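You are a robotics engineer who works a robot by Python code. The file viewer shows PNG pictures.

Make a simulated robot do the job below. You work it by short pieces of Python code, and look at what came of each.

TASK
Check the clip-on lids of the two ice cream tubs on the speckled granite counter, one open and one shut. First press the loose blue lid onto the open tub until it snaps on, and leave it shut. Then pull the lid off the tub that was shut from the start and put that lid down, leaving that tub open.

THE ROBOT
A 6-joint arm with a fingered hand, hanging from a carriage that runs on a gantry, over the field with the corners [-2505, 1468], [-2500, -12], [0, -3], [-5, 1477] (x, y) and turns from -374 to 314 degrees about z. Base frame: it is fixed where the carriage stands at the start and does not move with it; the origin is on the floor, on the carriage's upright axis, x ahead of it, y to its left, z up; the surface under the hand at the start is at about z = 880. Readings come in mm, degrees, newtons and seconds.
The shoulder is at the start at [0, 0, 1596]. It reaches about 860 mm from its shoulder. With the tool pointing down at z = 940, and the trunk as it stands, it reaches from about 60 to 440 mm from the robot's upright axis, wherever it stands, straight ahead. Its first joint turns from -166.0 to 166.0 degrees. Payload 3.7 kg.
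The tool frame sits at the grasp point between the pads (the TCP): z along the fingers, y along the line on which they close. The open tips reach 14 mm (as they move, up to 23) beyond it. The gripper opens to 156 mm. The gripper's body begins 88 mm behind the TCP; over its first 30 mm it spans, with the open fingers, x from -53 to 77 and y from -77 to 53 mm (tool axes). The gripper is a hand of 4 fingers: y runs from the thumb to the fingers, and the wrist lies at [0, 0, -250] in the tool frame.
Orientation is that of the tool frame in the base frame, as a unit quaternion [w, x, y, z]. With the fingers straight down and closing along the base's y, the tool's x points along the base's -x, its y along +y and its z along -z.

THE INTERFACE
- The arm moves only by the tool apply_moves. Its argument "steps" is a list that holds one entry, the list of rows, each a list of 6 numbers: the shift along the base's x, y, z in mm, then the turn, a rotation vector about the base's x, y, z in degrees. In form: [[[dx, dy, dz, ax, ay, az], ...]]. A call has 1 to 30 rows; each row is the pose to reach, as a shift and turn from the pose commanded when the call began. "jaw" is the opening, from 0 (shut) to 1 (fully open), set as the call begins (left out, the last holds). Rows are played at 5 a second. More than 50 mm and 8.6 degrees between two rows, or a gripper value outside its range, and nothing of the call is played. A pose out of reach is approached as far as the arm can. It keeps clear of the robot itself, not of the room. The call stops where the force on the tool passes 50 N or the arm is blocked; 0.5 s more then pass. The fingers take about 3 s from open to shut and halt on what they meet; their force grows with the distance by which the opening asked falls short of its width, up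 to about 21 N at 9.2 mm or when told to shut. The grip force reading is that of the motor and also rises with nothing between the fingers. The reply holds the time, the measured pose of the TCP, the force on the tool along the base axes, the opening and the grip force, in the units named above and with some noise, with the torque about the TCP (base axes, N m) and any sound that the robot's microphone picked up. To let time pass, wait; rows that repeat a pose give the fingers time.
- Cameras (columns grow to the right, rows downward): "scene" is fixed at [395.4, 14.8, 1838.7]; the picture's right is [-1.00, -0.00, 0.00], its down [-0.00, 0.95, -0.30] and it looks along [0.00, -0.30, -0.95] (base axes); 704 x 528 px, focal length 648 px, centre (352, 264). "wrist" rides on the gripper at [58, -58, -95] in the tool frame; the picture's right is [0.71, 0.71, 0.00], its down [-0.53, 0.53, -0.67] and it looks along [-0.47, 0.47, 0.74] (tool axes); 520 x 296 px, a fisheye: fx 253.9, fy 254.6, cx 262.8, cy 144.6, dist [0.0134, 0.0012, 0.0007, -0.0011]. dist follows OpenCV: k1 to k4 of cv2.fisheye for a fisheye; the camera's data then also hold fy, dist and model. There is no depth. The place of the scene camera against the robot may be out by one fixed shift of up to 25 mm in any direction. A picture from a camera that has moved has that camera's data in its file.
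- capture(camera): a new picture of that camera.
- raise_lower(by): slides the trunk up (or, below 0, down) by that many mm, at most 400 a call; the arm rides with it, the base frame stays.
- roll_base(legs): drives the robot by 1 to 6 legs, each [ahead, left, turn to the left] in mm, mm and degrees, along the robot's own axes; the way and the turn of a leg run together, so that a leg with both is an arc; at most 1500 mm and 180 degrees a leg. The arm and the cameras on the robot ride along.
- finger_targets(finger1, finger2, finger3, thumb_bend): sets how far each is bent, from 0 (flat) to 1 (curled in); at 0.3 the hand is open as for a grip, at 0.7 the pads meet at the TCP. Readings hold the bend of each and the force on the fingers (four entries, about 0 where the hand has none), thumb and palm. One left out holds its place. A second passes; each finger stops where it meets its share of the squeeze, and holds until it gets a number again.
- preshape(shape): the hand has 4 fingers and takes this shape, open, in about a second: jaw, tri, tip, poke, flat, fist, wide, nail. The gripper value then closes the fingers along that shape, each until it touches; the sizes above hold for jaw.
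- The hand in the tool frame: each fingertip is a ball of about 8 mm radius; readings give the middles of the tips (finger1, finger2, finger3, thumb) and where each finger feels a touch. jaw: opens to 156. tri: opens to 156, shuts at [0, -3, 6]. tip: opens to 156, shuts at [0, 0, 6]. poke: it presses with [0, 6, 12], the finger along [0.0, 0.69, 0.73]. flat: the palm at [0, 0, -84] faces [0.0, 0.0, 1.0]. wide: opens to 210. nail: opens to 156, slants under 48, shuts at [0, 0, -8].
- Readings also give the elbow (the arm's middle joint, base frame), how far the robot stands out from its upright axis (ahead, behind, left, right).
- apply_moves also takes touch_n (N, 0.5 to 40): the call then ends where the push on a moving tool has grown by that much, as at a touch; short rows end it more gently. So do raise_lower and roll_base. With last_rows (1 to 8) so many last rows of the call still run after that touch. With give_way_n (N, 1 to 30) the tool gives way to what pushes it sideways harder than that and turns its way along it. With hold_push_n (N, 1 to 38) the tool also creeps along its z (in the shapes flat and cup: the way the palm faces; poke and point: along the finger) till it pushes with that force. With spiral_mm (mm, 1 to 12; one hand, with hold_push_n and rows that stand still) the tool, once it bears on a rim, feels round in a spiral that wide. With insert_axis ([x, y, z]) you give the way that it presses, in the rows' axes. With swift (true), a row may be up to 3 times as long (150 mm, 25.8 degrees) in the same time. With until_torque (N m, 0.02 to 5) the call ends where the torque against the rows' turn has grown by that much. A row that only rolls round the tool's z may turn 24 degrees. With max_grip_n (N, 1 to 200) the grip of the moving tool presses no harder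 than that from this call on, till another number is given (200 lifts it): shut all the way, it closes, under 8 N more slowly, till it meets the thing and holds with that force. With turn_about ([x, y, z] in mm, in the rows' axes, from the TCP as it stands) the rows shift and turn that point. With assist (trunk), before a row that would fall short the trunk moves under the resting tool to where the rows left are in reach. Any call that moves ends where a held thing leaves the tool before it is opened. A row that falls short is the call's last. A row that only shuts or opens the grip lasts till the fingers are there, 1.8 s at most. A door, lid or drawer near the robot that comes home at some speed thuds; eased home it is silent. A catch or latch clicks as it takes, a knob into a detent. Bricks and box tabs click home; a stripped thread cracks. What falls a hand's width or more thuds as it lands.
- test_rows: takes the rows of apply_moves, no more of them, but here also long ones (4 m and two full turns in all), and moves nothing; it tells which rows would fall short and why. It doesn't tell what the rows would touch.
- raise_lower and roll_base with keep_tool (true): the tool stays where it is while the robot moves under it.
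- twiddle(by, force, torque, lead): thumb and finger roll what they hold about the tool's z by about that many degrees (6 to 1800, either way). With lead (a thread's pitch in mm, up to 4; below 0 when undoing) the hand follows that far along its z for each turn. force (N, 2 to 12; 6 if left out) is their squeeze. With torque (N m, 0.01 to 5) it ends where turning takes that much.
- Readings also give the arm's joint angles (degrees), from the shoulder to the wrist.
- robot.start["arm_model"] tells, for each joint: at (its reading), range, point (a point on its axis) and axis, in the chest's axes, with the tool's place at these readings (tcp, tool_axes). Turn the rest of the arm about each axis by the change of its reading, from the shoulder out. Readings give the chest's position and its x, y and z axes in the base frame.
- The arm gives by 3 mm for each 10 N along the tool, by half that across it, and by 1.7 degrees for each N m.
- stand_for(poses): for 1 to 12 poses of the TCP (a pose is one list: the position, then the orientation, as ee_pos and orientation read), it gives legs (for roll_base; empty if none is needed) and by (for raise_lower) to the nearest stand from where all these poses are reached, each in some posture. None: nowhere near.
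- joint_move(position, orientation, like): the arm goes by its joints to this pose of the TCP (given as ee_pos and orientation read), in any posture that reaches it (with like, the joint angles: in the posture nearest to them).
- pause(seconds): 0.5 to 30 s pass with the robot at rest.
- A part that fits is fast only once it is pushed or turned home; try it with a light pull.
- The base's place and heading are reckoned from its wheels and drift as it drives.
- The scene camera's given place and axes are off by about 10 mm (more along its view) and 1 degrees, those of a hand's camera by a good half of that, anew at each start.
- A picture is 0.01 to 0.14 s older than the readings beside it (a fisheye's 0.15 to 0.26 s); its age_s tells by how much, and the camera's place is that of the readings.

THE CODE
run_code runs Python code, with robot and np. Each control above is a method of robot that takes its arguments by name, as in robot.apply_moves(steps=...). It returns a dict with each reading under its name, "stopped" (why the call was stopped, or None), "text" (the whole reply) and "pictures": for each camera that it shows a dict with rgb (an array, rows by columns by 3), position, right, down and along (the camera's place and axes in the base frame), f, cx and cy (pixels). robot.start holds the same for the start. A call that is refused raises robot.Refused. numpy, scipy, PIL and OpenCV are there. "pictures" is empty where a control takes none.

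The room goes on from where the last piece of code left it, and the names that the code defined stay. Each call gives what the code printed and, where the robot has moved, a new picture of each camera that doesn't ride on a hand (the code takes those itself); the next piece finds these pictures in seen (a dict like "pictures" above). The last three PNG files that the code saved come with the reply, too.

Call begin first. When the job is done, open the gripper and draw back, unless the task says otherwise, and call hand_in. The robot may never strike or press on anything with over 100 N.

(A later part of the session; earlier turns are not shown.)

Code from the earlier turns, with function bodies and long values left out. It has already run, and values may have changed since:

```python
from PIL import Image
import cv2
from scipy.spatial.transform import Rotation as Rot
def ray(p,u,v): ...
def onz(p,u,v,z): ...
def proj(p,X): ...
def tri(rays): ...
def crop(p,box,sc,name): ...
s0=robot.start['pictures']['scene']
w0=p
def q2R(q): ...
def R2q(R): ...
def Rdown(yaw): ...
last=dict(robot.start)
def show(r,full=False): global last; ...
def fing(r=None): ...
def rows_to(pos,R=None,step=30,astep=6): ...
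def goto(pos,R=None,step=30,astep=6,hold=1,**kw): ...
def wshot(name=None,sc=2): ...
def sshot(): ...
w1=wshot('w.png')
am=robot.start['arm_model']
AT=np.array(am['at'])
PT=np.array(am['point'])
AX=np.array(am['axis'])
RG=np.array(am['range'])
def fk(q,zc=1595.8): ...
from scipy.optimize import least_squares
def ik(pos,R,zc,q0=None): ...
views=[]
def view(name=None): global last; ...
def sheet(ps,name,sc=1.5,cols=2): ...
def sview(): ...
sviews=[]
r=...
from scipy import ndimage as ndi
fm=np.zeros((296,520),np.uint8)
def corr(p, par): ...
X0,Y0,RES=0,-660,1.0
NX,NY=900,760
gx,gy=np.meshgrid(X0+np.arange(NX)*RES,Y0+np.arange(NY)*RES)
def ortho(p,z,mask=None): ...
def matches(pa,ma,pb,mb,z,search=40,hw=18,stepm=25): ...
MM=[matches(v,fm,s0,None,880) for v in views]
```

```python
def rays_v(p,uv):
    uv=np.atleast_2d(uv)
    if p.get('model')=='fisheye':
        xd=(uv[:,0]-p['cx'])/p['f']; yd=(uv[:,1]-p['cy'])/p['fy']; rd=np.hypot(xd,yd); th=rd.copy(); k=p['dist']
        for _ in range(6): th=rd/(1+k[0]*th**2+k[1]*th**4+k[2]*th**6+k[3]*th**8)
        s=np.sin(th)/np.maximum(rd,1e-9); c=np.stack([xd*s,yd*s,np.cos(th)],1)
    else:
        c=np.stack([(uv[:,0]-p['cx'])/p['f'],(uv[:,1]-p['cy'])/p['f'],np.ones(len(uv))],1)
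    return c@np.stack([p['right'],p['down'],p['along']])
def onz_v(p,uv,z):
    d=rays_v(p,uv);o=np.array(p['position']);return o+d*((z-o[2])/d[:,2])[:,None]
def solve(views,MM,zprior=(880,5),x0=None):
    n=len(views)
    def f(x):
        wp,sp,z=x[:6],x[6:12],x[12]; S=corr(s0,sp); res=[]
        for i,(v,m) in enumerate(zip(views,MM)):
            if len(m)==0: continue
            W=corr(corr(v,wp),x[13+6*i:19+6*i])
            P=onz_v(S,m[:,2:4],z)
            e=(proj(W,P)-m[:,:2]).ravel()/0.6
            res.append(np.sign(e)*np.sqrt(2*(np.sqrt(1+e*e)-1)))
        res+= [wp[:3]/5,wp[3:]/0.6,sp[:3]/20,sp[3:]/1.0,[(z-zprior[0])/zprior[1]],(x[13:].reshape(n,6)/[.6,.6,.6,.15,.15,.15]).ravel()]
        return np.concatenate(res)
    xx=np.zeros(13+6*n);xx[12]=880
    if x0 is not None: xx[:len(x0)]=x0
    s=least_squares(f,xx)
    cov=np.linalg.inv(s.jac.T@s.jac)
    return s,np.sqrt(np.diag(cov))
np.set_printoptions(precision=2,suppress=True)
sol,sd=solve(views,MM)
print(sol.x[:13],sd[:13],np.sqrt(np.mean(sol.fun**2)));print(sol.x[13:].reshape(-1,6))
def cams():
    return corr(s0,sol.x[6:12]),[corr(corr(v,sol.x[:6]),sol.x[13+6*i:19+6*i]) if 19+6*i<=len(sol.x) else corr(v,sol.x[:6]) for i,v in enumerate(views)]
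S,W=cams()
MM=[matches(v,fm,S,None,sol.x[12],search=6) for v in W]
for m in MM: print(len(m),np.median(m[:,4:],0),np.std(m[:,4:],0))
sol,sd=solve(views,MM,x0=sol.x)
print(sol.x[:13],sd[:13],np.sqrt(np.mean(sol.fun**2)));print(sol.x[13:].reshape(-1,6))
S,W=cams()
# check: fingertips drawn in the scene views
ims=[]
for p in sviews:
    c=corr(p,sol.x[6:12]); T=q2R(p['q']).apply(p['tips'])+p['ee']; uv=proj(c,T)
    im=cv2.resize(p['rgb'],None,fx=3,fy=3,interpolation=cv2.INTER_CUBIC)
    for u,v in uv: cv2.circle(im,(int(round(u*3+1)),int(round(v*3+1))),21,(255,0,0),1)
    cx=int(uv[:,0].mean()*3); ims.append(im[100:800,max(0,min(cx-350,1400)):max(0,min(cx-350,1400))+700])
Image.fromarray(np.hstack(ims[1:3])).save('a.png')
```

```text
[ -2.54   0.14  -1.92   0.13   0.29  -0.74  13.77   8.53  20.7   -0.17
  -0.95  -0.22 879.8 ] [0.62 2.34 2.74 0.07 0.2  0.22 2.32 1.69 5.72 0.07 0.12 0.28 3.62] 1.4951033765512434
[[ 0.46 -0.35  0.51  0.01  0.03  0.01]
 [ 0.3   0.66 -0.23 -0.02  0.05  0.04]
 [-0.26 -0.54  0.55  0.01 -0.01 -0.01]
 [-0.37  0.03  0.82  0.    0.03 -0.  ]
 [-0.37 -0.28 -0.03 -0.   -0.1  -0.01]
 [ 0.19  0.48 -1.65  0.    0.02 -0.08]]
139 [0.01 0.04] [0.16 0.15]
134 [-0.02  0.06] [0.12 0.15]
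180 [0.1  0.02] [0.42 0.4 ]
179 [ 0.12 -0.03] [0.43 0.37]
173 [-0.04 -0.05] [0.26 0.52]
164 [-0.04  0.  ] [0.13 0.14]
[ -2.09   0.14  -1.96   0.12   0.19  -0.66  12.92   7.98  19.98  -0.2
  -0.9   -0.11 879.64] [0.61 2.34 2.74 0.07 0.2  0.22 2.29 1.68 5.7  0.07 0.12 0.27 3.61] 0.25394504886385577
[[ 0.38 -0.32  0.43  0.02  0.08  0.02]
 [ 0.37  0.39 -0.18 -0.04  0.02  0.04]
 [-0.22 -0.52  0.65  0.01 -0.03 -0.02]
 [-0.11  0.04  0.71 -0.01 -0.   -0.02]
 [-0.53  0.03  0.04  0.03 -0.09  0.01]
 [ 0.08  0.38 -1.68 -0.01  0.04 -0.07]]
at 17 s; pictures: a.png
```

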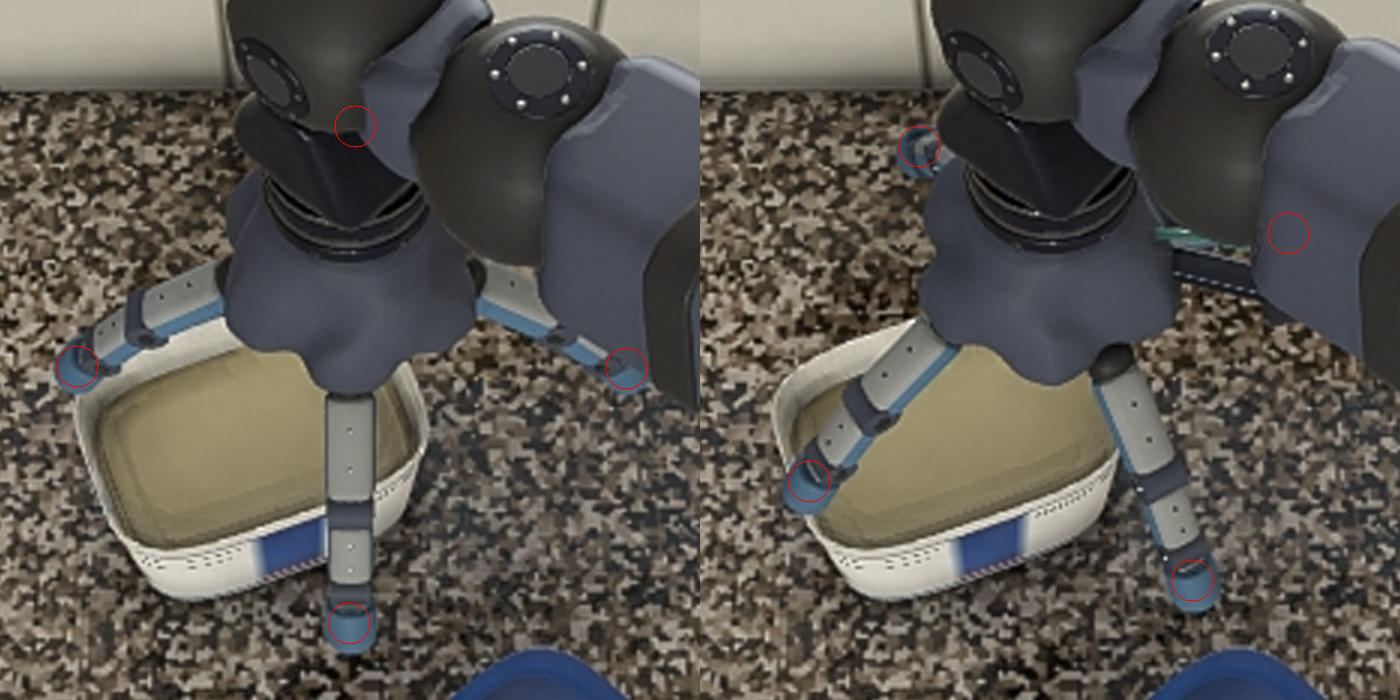

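```python
def rect(p,c,yaw,z,hw=115,hh=85,sc=3):
    u,v=np.meshgrid(np.arange(-hw,hw,1/sc),np.arange(hh,-hh,-1/sc))
    a=np.radians(yaw)
    P=np.stack([c[0]+u*np.cos(a)-v*np.sin(a),c[1]+u*np.sin(a)+v*np.cos(a),np.full(u.shape,z)],-1).reshape(-1,3)
    uv=proj(p,P).astype(np.float32).reshape(*u.shape,2)
    return cv2.remap(p['rgb'],uv[...,0],uv[...,1],cv2.INTER_CUBIC)
def grid(im,hw=115,hh=85,sc=3,st=20):
    im=im.copy()
    for x in range(-100,101,st):
        X=int((x+hw)*sc); im[:,X]=(im[:,X]*0.5+np.array([255,0,0] if x else [0,255,0])*0.5)
    for y in range(-80,81,st):
        Y=int((hh-y)*sc); im[Y]=(im[Y]*0.5+np.array([255,0,0] if y else [0,255,0])*0.5)
    return im
def tile(ims,name,cols=2):
    while len(ims)%cols: ims=ims+[ims[0]*0]
    Image.fromarray(np.vstack([np.hstack(ims[i:i+cols]) for i in range(0,len(ims),cols)])).save(name)
print(onz(S,323,174,970),onz(S,406,313,975),onz(S,143,371,890))
c0=onz(S,323,174,970)
tile([grid(rect(p,c0,21,970)) for p in [S]+W[:5]],'a.png')
```

```text
[ 440.5  -378.29  970.  ] [ 325.1  -174.92  975.  ] [ 696.29 -106.5   890.  ]
at 17 s; pictures: a.png
```

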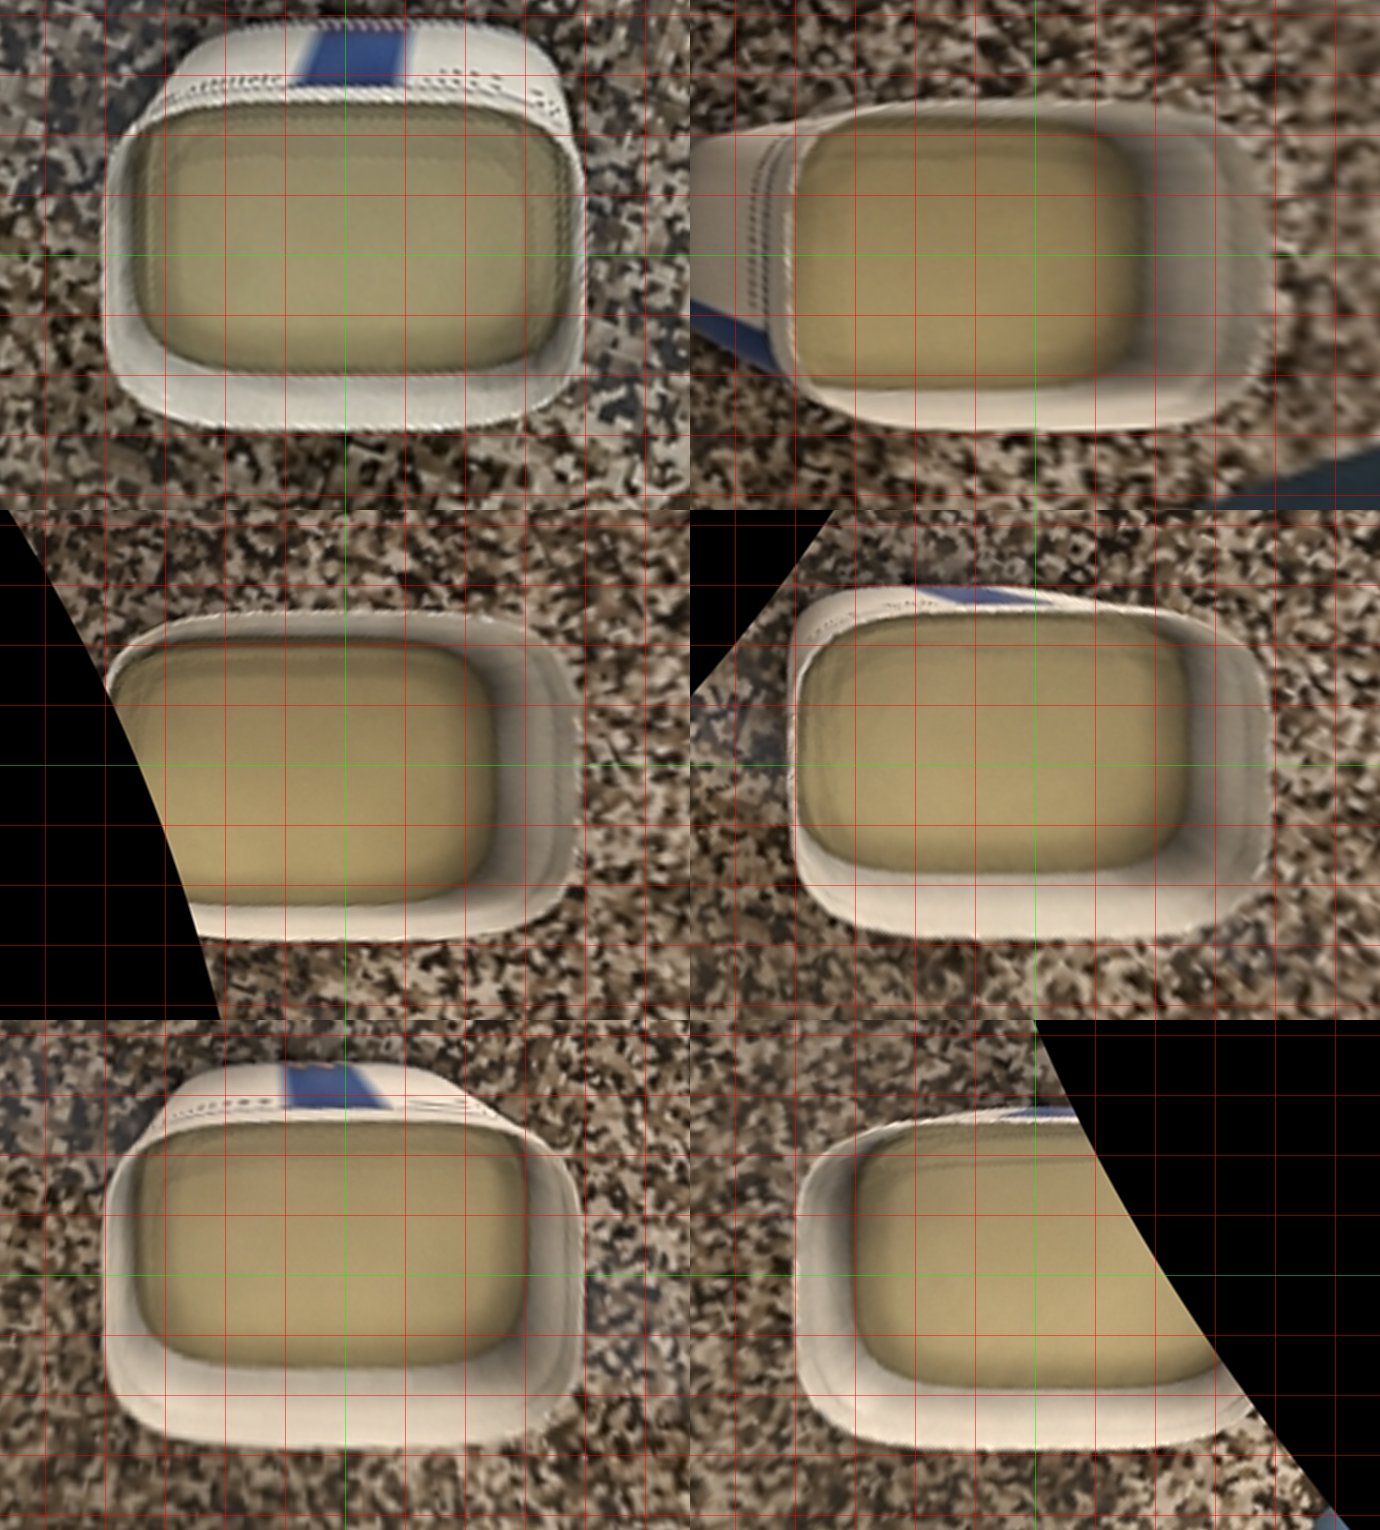

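```python
def grid(im,hw=115,hh=85,sc=3,st=20):
    im=im.copy()
    for x in range(-100,101,st):
        X=int((x+hw)*sc); im[:,X]=(im[:,X]*0.6+np.array([255,0,0] if x else [0,255,0])*0.4)
    for y in range(-80,81,st):
        Y=int((hh-y)*sc); im[Y]=(im[Y]*0.6+np.array([255,0,0] if y else [0,255,0])*0.4)
    return im
c1=onz(S,406,313,972);c2=onz(S,143,371,888)
print(c1,c2)
tile([grid(rect(p,c1,46,972)) for p in [S,W[0],W[1],W[5]]]+[grid(rect(p,c2,90,888)) for p in [S,W[1]]],'a.png')
```

```text
[ 324.89 -175.61  972.  ] [ 696.97 -106.76  888.  ]
at 17 s; pictures: a.png
```

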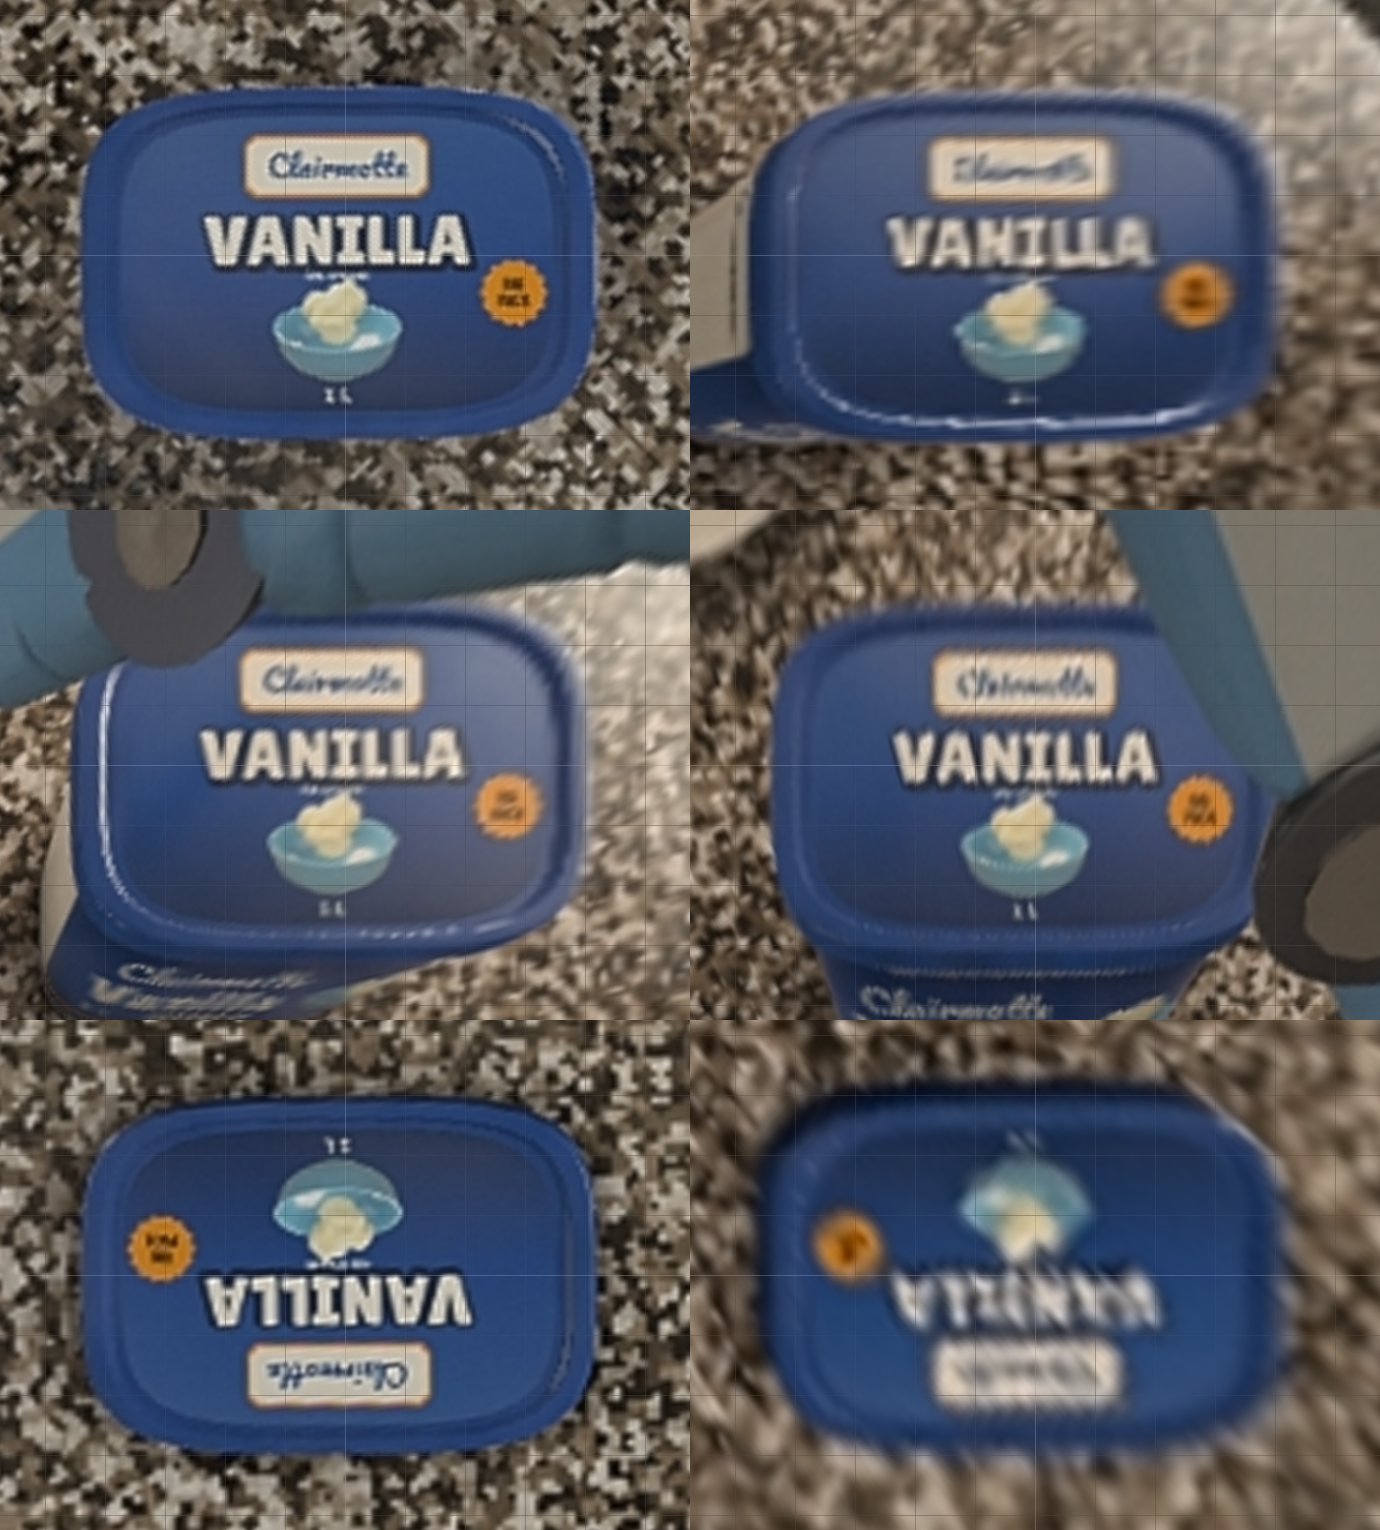

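```python
r=robot.preshape(shape='jaw'); show(r)
r=goto([535,-108,1081],Rdown(135),jaw=0.0,max_grip_n=10,hold=6); fing()
r=robot.raise_lower(by=-140,keep_tool=True); show(r); print(r['joint angles'],r['chest position'])
RT=Rot.from_euler('y',-25,degrees=True)*Rdown(135)
print(RT.as_matrix())
print(robot.test_rows(steps=[rows_to([665,-108,1055],RT)])['text'])
```

```text
t 17.9 pos [390.0, -348.7, 1081.0] yaw 120.2 zax [0.002, -0.004, -1.0] F [0.3, -0.1, 0.3] M [-0.01, 0.03, 0.0] w 155.7 g 0.1 stop None
t 21.6 pos [535.8, -108.1, 1081.1] yaw 134.8 zax [0.006, -0.0, -1.0] F [-0.7, 0.5, -0.5] M [-0.01, 0.0, 0.03] w 53.5 g 0.1 stop None
    ['mean force: [0.3, 0.25, 0.21]', "joints allow a turn about the tool's z of: [50.0, -290.0]"]
   bend [0.57, 0.57, 0.57, 0.56] ff [0.0, 0.0, 0.0, 0.0, 0.0, 0.0] tips [[33.5, 0.2, 6.0], [-0.4, 33.9, 5.6], [-33.2, 0.5, 5.3], [-0.5, -36.7, 6.8]]
t 24.3 pos [536.5, -109.6, 1081.9] yaw 134.8 zax [0.006, -0.0, -1.0] F [0.3, 0.3, 0.1] M [0.0, -0.02, 0.03] w 0.0 g 10.1 stop None
[11.4, 50.7, 0.0, 60.2, 0.1, -110.7, 123.7] [-0.5, 0.1, 1457.9]
[[ 0.64 -0.64  0.42]
 [-0.71 -0.71  0.  ]
 [ 0.3  -0.3  -0.91]]
would fall short: row 3, 4, 5 (row 3: the arm can't take that pose from this posture; short by 20.0 mm and 3.0 degrees; another posture of the arm reaches the last pose; with assist the robot looks for a place from which the rows are in reach)
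fingertips at the last pose, as now bent (base frame): [[673.0, -114.0, 1050.0], [662.0, -112.0, 1045.0], [661.0, -101.0, 1045.0], [671.0, -102.0, 1049.0]]
at 24 s; pictures: scene
```

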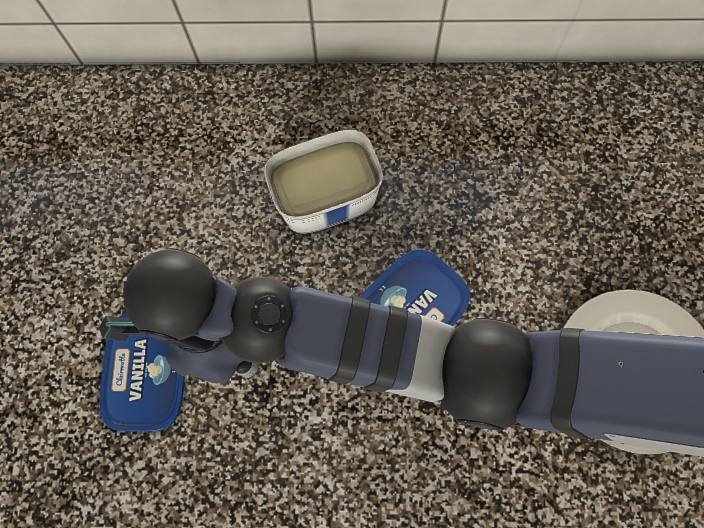

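```python
def Rlean(az,tilt,yaw):
    a=np.radians(az); ax=np.array([np.sin(a),-np.cos(a),0])
    return Rot.from_rotvec(ax*np.radians(tilt))*Rdown(yaw)
AZ=np.degrees(np.arctan2(-108.5,697.5)); print(AZ)
def pol(r,z,az=None):
    a=np.radians(AZ if az is None else az); return np.array([r*np.cos(a),r*np.sin(a),z])
r=goto(pol(545,1075),Rdown(135+AZ))
RT=Rlean(AZ,25,135+AZ); print(RT.as_matrix()[:,2])
t=robot.test_rows(steps=[rows_to(pol(672,1050),RT,20,4)])['text'];print(t)
if 'short' not in t:
    r=goto(pol(672,1050),RT,20,4); print(r['joint angles'],r['elbow'])
    view('w.png')
```

```text
-8.841814560191672
t 25.1 pos [537.1, -81.1, 1073.1] yaw 126.3 zax [-0.005, -0.002, -1.0] F [-0.3, -0.1, -0.2] M [0.02, -0.02, 0.01] w 0.0 g 10.0 stop None
    ["joints allow a turn about the tool's z of: [30.0, -300.0]"]
[ 0.42 -0.06 -0.91]
every row is in reach
fingertips at the last pose, as now bent (base frame): [[672.0, -113.0, 1047.0], [662.0, -110.0, 1042.0], [662.0, -98.0, 1041.0], [672.0, -101.0, 1046.0]]
t 26.9 pos [663.3, -104.5, 1051.1] yaw 129.0 zax [0.418, -0.061, -0.907] F [0.0, 0.1, -0.6] M [0.01, -0.02, -0.01] w 0.0 g 9.9 stop None
    ["joints allow a turn about the tool's z of: [30.0, -310.0]"]
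[9.2, 55.2, 0.0, 39.3, -1.0, -69.5, 135.7] [295.3, -50.7, 1293.0]
at 28 s; pictures: scene, w.png
```

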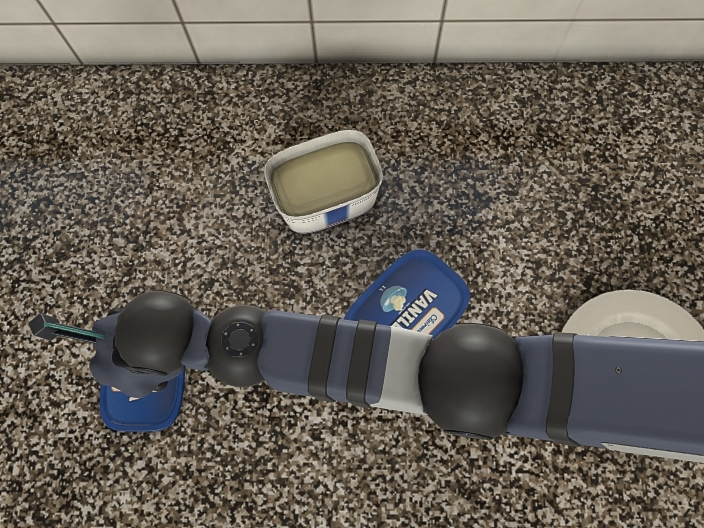

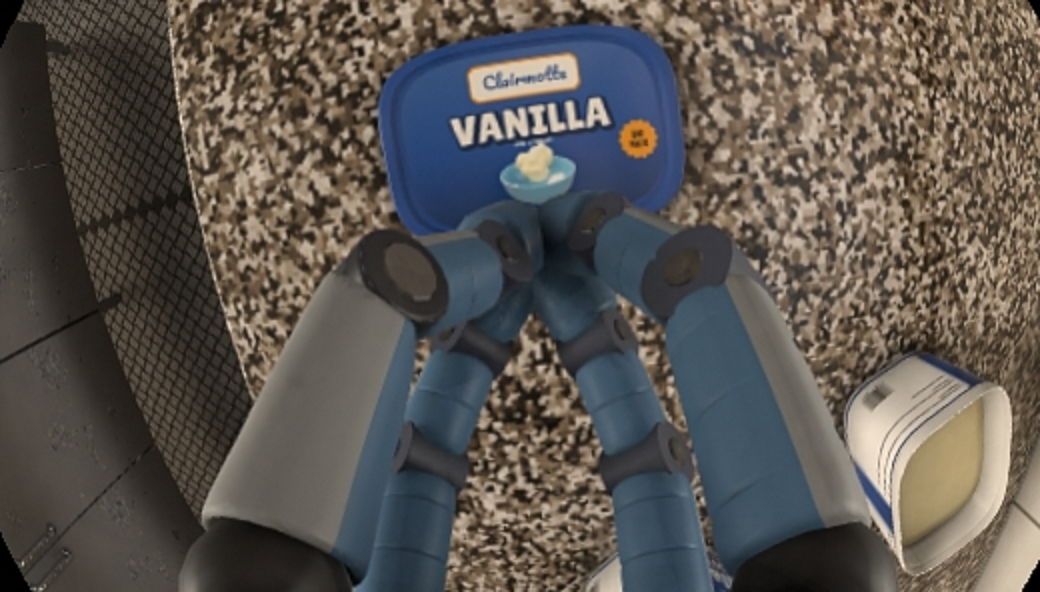

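```python
r=robot.raise_lower(by=-112); show(r); print(r['chest position'],r['elbow'])
r=goto(pol(680,925),RT)
view('a.png')
r=goto(pol(680,890),RT,step=2.5,touch_n=2.0,hold=0); fing()
print(q2R(last['orientation']).apply(np.array(last['fingertips']))+last['ee_pos'])
r=robot.pause(seconds=0.8); show(r); fing()
wshot('w.png');
```

```text
t 29.4 pos [663.4, -104.5, 939.6] yaw 129.0 zax [0.418, -0.061, -0.907] F [0.2, 0.8, -0.6] M [0.0, 0.0, 0.0] w 0.0 g 10.3 stop None
[0.3, 0.3, 1344.8] [293.3, -47.4, 1176.2]
t 30.2 pos [672.6, -102.9, 922.5] yaw 129.1 zax [0.416, -0.068, -0.907] F [-0.5, -1.2, 0.2] M [0.0, 0.03, -0.01] w 0.0 g 10.0 stop None
    ["joints allow a turn about the tool's z of: [30.0, -300.0]"]
t 32.8 pos [670.2, -103.9, 909.7] yaw 129.1 zax [0.418, -0.069, -0.906] F [-0.4, -0.1, -0.2] M [0.0, 0.03, -0.03] w 0.0 g 10.2 stop None
    ['out of reach, approached as far as the arm can: row 8 (row 8: the arm is stretched; short by 4.0 mm and 0.0 degrees)', "joints allow a turn about the tool's z of: [30.0, -300.0]"]
   bend [0.69, 0.7, 0.69, 0.7] ff [0.0, 0.1, 0.0, 0.0, 0.1, 0.0] tips [[8.9, 1.1, 6.9], [-0.2, 8.0, 7.0], [-8.4, 1.1, 7.0], [0.2, -5.9, 6.9]]
[[ 676.94 -112.12  905.82]
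 [ 667.09 -109.05  900.93]
 [ 667.9   -98.37  900.49]
 [ 677.56 -100.98  905.26]]
t 33.5 pos [670.1, -104.0, 909.6] yaw 129.1 zax [0.417, -0.067, -0.906] F [-0.1, 0.0, 0.3] M [-0.01, -0.01, 0.0] w 0.0 g 10.0 stop None
    ['mean force: [0.3, -0.22, -0.09]']
   bend [0.69, 0.7, 0.69, 0.7] ff [0.0, 0.1, 0.1, 0.0, 0.0, 0.0] tips [[8.9, 1.1, 6.9], [-0.2, 8.0, 7.0], [-8.4, 1.1, 7.0], [0.2, -5.9, 6.9]]
at 34 s; pictures: scene, a.png, w.png
```

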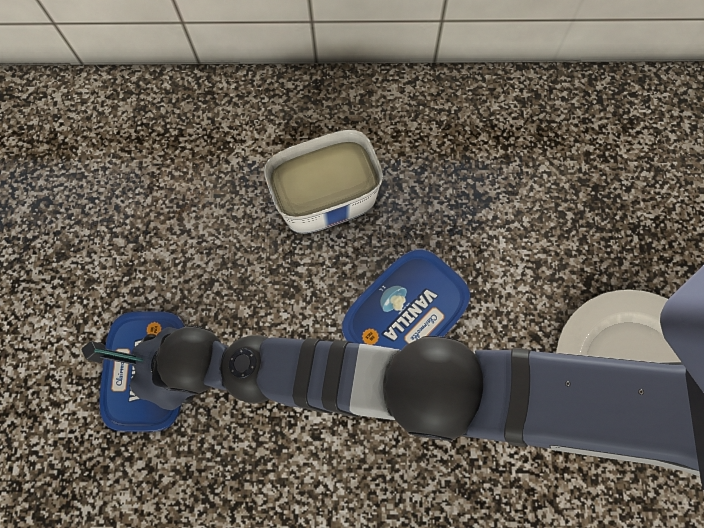

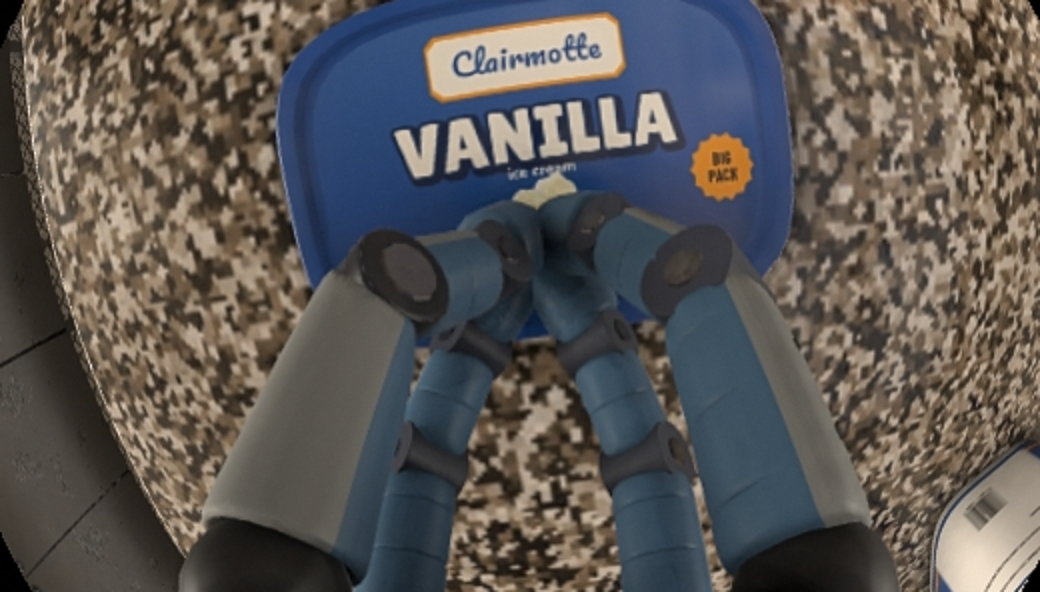

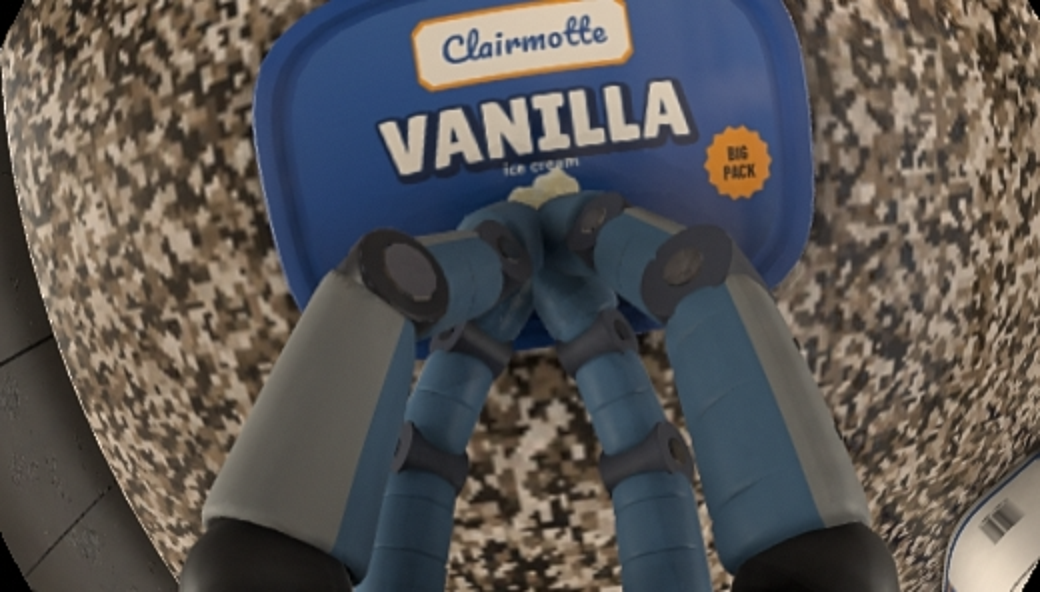

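```python
r=goto(pol(675,925),RT)
r=robot.raise_lower(by=-45,keep_tool=True); show(r); print(r['chest position'],r['elbow'])
r=goto(pol(679,915),RT)
r=goto(pol(679,895),RT,step=1.5,touch_n=2.0,hold=0); fing()
print(q2R(last['orientation']).apply(np.array(last['fingertips']))+last['ee_pos'])
r=robot.pause(seconds=0.8); show(r); fing()
wshot('w.png');
```

```text
t 34.2 pos [665.7, -104.1, 924.2] yaw 129.0 zax [0.416, -0.06, -0.907] F [0.6, -0.3, 0.5] M [0.01, -0.03, 0.01] w 0.0 g 10.1 stop None
    ["joints allow a turn about the tool's z of: [30.0, -300.0]"]
t 35.5 pos [666.4, -103.6, 924.6] yaw 129.0 zax [0.417, -0.063, -0.907] F [-0.9, 0.4, -0.1] M [0.01, 0.0, -0.03] w 0.0 g 10.2 stop None
[0.4, -0.4, 1300.7] [294.9, -49.8, 1139.2]
t 36.1 pos [670.4, -105.7, 914.4] yaw 129.0 zax [0.416, -0.06, -0.907] F [-0.9, -0.2, 0.1] M [0.0, 0.0, 0.03] w 0.0 g 10.1 stop None
    ["joints allow a turn about the tool's z of: [30.0, -310.0]"]
t 37.9 pos [672.2, -103.2, 909.5] yaw 129.0 zax [0.416, -0.06, -0.907] F [0.0, 0.6, -0.1] M [0.0, 0.0, -0.02] w 0.0 g 9.9 stop stopped in row 6: the force on the tool changed by as much as was asked; the commanded pose now lies on the row's line, as far along as the tool got
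    ["joints allow a turn about the tool's z of: [30.0, -300.0]", "stopped in row 6: the force on the tool changed by as much as was asked; the commanded pose now lies on the row's line, as far along as the tool got"]
   bend [0.69, 0.7, 0.69, 0.7] ff [0.0, 0.0, 0.0, 0.1, 0.0, 0.1] tips [[8.9, 1.1, 6.9], [-0.2, 8.0, 7.0], [-8.4, 1.1, 7.0], [0.2, -5.9, 6.9]]
[[ 678.94 -111.38  905.53]
 [ 669.08 -108.26  900.69]
 [ 669.88  -97.58  900.35]
 [ 679.55 -100.23  905.07]]
t 38.6 pos [672.2, -103.2, 909.5] yaw 129.0 zax [0.416, -0.06, -0.907] F [0.3, 0.0, 0.5] M [0.01, -0.03, 0.01] w 0.0 g 10.0 stop None
    ['mean force: [0.03, -0.11, 0.54]']
   bend [0.69, 0.7, 0.69, 0.7] ff [0.1, 0.0, 0.0, 0.0, 0.0, 0.0] tips [[8.9, 1.1, 6.9], [-0.2, 8.0, 7.0], [-8.4, 1.1, 7.0], [0.2, -5.9, 6.9]]
at 39 s; pictures: scene, w.png
```

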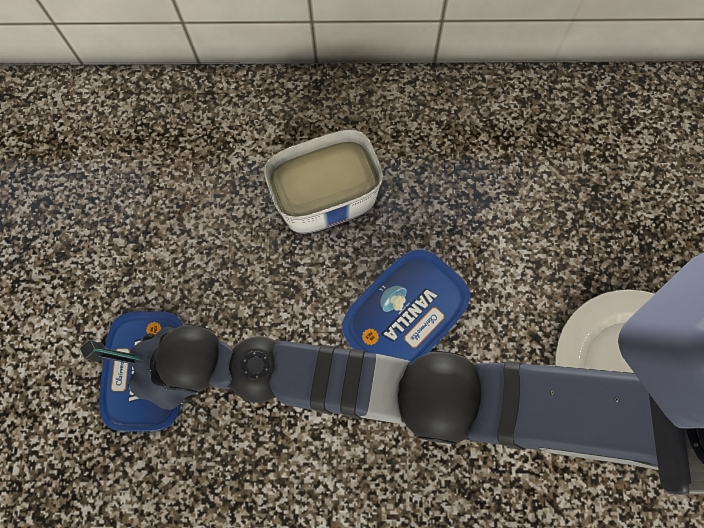

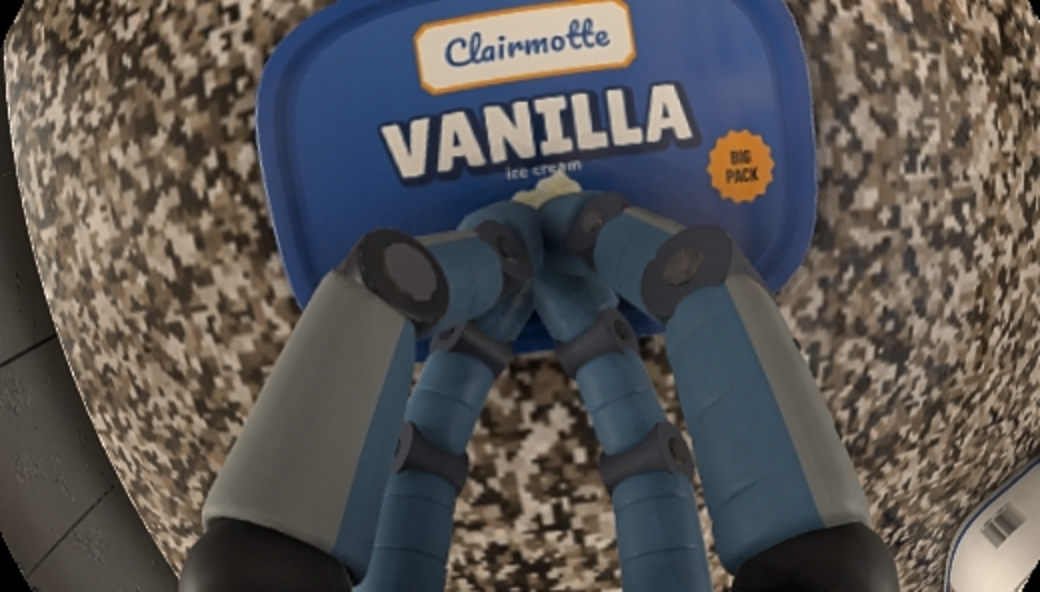

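```python
u=np.array([np.cos(np.radians(AZ)),np.sin(np.radians(AZ)),0])
r=robot.apply_moves(steps=[[[0]*6]*5],hold_push_n=3.5); show(r); fing()
rows=[list(map(float,np.r_[-u*5*i,0,0,0])) for i in range(1,9)]
r=robot.apply_moves(steps=[rows+[rows[-1]]*2],hold_push_n=3.5); show(r); fing()
wshot('w.png');
```

```text
t 39.9 pos [674.7, -105.3, 907.5] yaw 128.9 zax [0.418, -0.061, -0.906] F [-0.6, 0.7, 4.9] M [0.02, 0.03, -0.01] w 0.0 g 9.8 stop None
    ['mean force: [-0.36, 0.34, 2.01]', "joints allow a turn about the tool's z of: [30.0, -300.0]"]
   bend [0.69, 0.7, 0.69, 0.7] ff [0.1, 0.0, 0.0, 0.0, 0.0, 0.0] tips [[8.9, 1.1, 6.9], [-0.2, 8.0, 7.0], [-8.1, 1.7, 6.9], [0.2, -5.9, 6.9]]
t 42.2 pos [639.2, -98.4, 906.8] yaw 129.2 zax [0.425, -0.063, -0.903] F [0.8, -0.1, 7.7] M [0.03, -0.04, -0.01] w 0.0 g 9.6 stop None
    ['mean force: [1.13, 0.14, 9.19]', "joints allow a turn about the tool's z of: [40.0, -310.0]"]
   bend [0.69, 0.7, 0.7, 0.7] ff [0.0, 0.0, 0.0, 0.1, 0.0, 0.2] tips [[9.4, 0.2, 6.4], [-0.1, 7.9, 6.1], [-8.0, -0.5, 7.6], [0.2, -5.9, 6.9]]
at 42 s; pictures: scene, w.png
```

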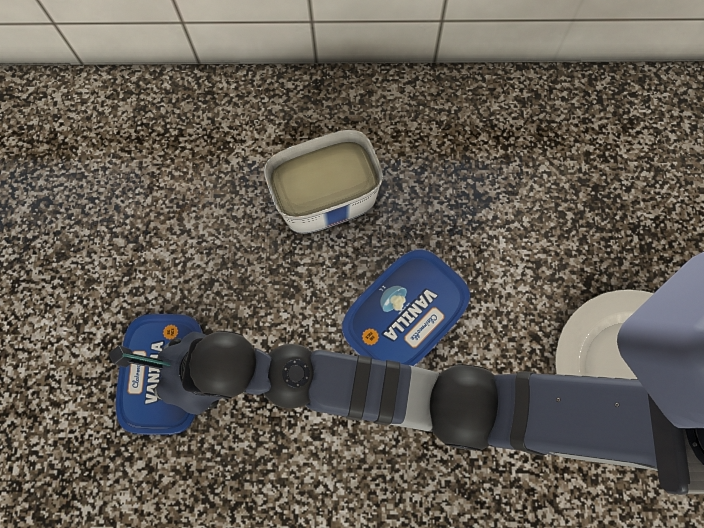

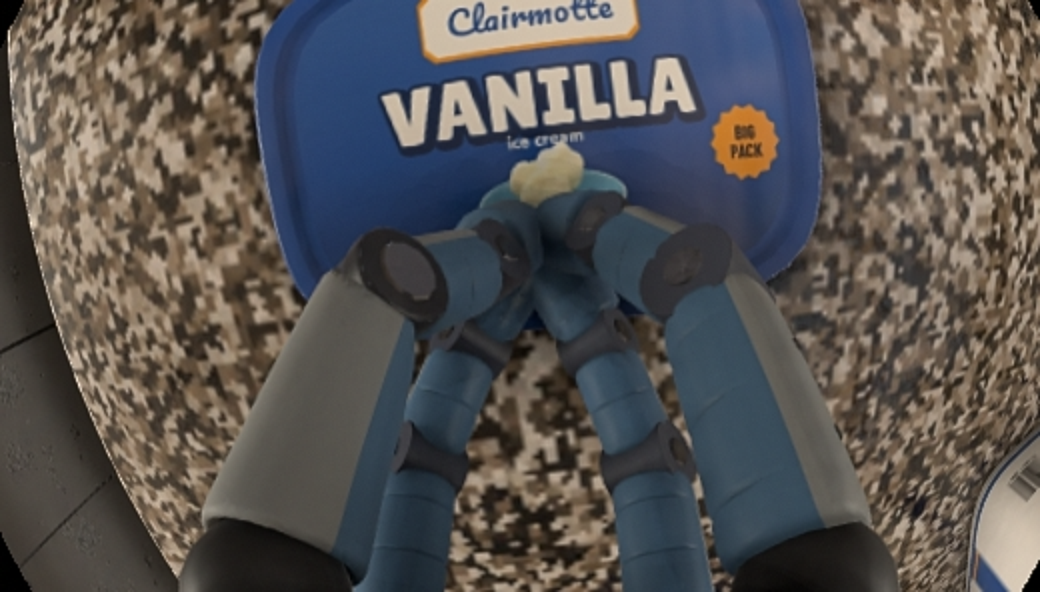

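```python
rows=[list(map(float,np.r_[-u*5*i+[0,0,0.05*i],0,0,0])) for i in range(1,11)]
r=robot.apply_moves(steps=[rows+[rows[-1]]*2]); show(r); fing(); print(r['elbow'])
wshot('w.png');
```

```text
t 44.7 pos [588.4, -90.1, 906.3] yaw 129.2 zax [0.425, -0.063, -0.903] F [0.0, -0.1, 9.2] M [0.01, 0.03, 0.05] w 0.0 g 10.1 stop None
    ['mean force: [0.9, 0.1, 8.29]', "joints allow a turn about the tool's z of: [80.0, -260.0]"]
   bend [0.69, 0.7, 0.7, 0.7] ff [0.0, 0.1, 0.0, 0.1, 0.1, 0.0] tips [[9.4, 0.2, 6.4], [-0.1, 7.9, 6.1], [-8.0, -0.5, 7.6], [0.2, -5.9, 6.9]]
[254.2, -9.0, 1073.0]
at 45 s; pictures: scene, w.png
```

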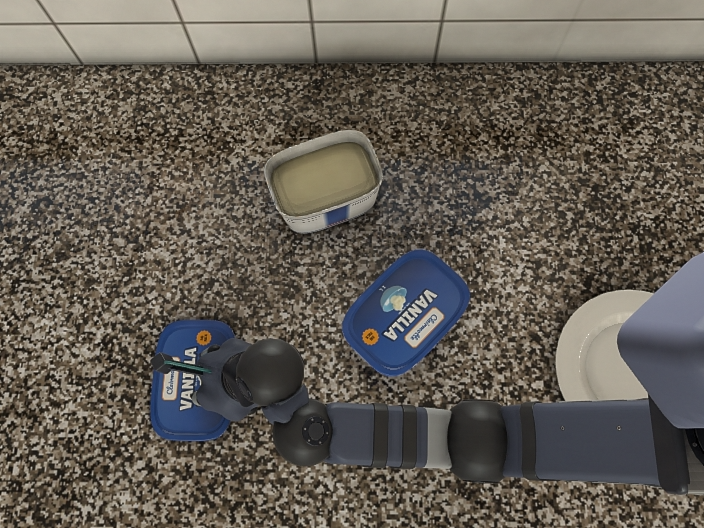

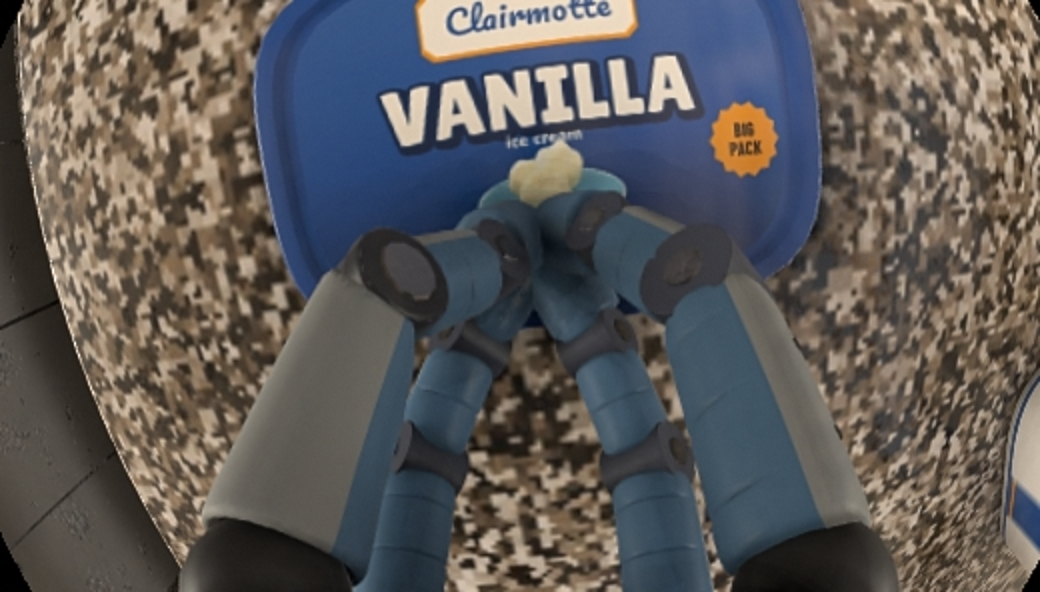

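```python
print(last['joint angles'])
r=goto(np.array(last['ee_pos'])+[0,0,15],RT,step=5)
r=robot.raise_lower(by=55,keep_tool=True); show(r); print(r['joint angles'],r['elbow'])
r=goto(pol(600,915),RT); print(r['joint angles'])
r=goto(pol(600,900),RT,step=1.5,touch_n=5.0,hold=0)
r=robot.pause(seconds=0.8); show(r)
rows=[list(map(float,np.r_[-u*5*i,0,0,0])) for i in range(1,12)]
print(robot.test_rows(steps=[rows])['text'])
wshot('w.png');
```

```text
[1.9, 42.1, 0.0, 71.2, 53.8, -86.6, 87.5]
t 45.9 pos [587.4, -90.8, 919.1] yaw 128.7 zax [0.413, -0.072, -0.908] F [-1.0, -0.9, -0.1] M [-0.02, -0.02, 0.04] w 0.0 g 10.2 stop None
    ["joints allow a turn about the tool's z of: [100.0, -240.0]"]
t 48.7 pos [587.2, -90.7, 918.8] yaw 128.6 zax [0.413, -0.071, -0.908] F [0.1, -0.4, 0.5] M [0.01, 0.0, -0.01] w 0.0 g 10.0 stop None
[6.8, 35.7, 0.0, 72.8, 11.4, -83.7, 125.7] [225.0, -26.3, 1095.3]
t 49.5 pos [590.7, -92.1, 914.2] yaw 129.1 zax [0.42, -0.061, -0.906] F [-0.7, -0.4, -0.5] M [-0.07, -0.02, 0.0] w 0.0 g 9.7 stop None
    ["joints allow a turn about the tool's z of: [40.0, -310.0]"]
[9.2, 36.1, 0.0, 71.2, -1.9, -82.2, 136.6]
t 51.5 pos [593.4, -91.6, 908.6] yaw 129.1 zax [0.419, -0.059, -0.906] F [-0.8, -0.5, 0.9] M [0.02, 0.03, 0.0] w 0.0 g 10.0 stop stopped in row 7: the force on the tool changed by as much as was asked; the commanded pose now lies on the row's line, as far along as the tool got
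    ["joints allow a turn about the tool's z of: [40.0, -310.0]", "stopped in row 7: the force on the tool changed by as much as was asked; the commanded pose now lies on the row's line, as far along as the tool got"]
t 52.3 pos [593.3, -90.8, 907.9] yaw 129.0 zax [0.418, -0.061, -0.907] F [-0.2, -0.3, 1.1] M [-0.01, 0.02, -0.01] w 0.0 g 10.5 stop None
    ['mean force: [0.13, -0.2, 0.84]']
every row is in reach
fingertips at the last pose, as now bent (base frame): [[546.0, -91.0, 904.0], [535.0, -88.0, 900.0], [537.0, -78.0, 899.0], [546.0, -80.0, 903.0]]
at 52 s; pictures: scene, w.png
```

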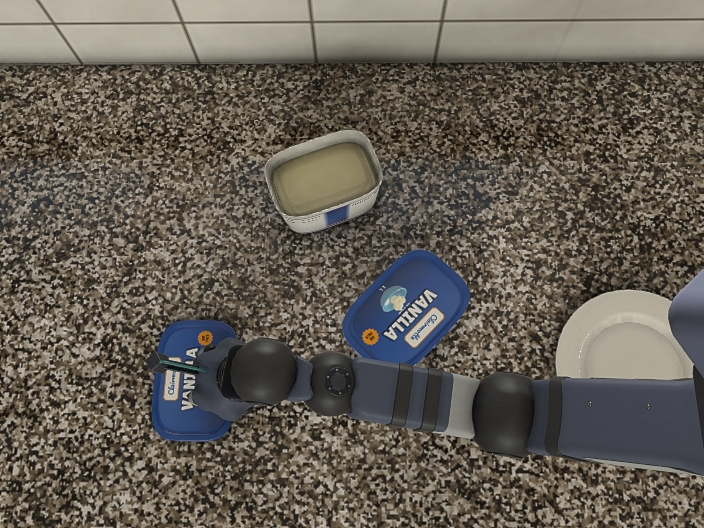

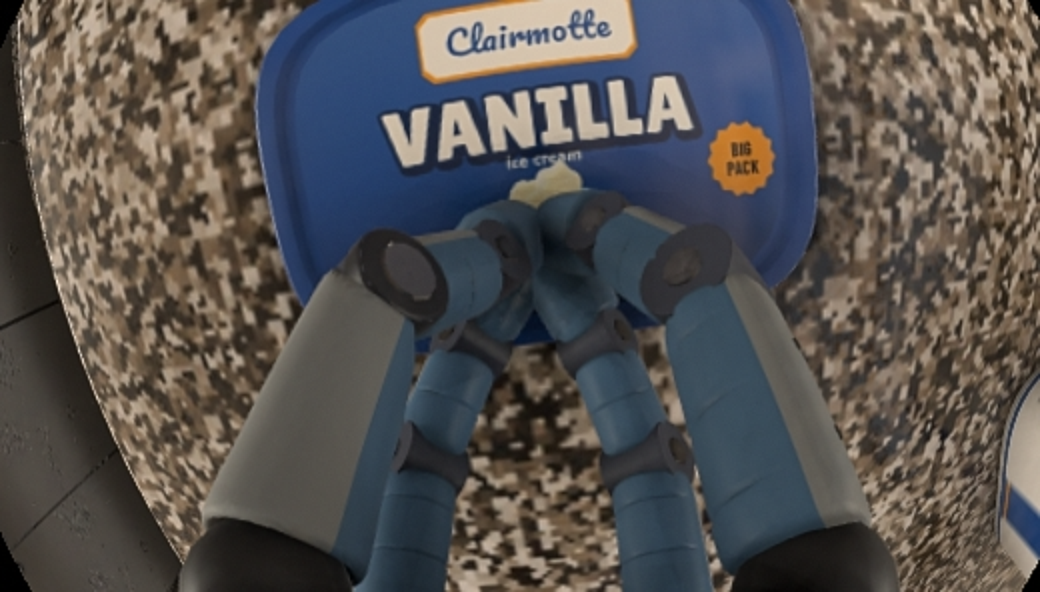

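```python
rows=[[0,0,-0.8,0,0,0],[0,0,-1.5,0,0,0]]+[list(map(float,np.r_[-u*5*i+[0,0,-1.5],0,0,0])) for i in range(1,12)]
r=robot.apply_moves(steps=[rows+[rows[-1]]*2]); show(r); print(r['joint angles'],r['elbow'])
wshot('a.png')
r=goto(np.array(last['ee_pos'])+[0,0,20],RT,step=7); print(r['joint angles'])
t=robot.test_rows(steps=[rows_to(pol(570,1010),Rdown(90),15,4)])['text'];print(t)
```

```text
t 55.5 pos [538.6, -83.2, 907.2] yaw 129.0 zax [0.42, -0.062, -0.906] F [-1.8, -0.1, 3.5] M [-0.01, 0.02, -0.02] w 0.0 g 10.3 stop None
    ['mean force: [-0.35, 0.01, 3.03]', "joints allow a turn about the tool's z of: [80.0, -260.0]"]
[1.3, 30.7, 0.0, 82.1, 53.0, -86.3, 88.9] [201.5, -4.5, 1071.5]
t 56.5 pos [538.0, -83.9, 925.6] yaw 129.1 zax [0.415, -0.072, -0.907] F [0.0, 0.1, 0.5] M [-0.02, -0.03, 0.0] w 0.0 g 10.2 stop None
    ["joints allow a turn about the tool's z of: [110.0, -230.0]"]
[-0.9, 38.1, 0.0, 76.0, 84.4, -85.7, 59.1]
would fall short: row 1, 2, 3, 4, 5, 6, 7, 8, 9, 10, 11 (row 1: joint 4 at its end (1 is at the shoulder); short by 8.0 mm and 4.0 degrees; another posture of the arm reaches the last pose; with assist the robot looks for a place from which the rows are in reach)
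fingertips at the last pose, as now bent (base frame): [[563.0, -96.0, 1004.0], [556.0, -87.0, 1005.0], [563.0, -79.0, 1004.0], [570.0, -87.0, 1004.0]]
at 57 s; pictures: scene, a.png
```

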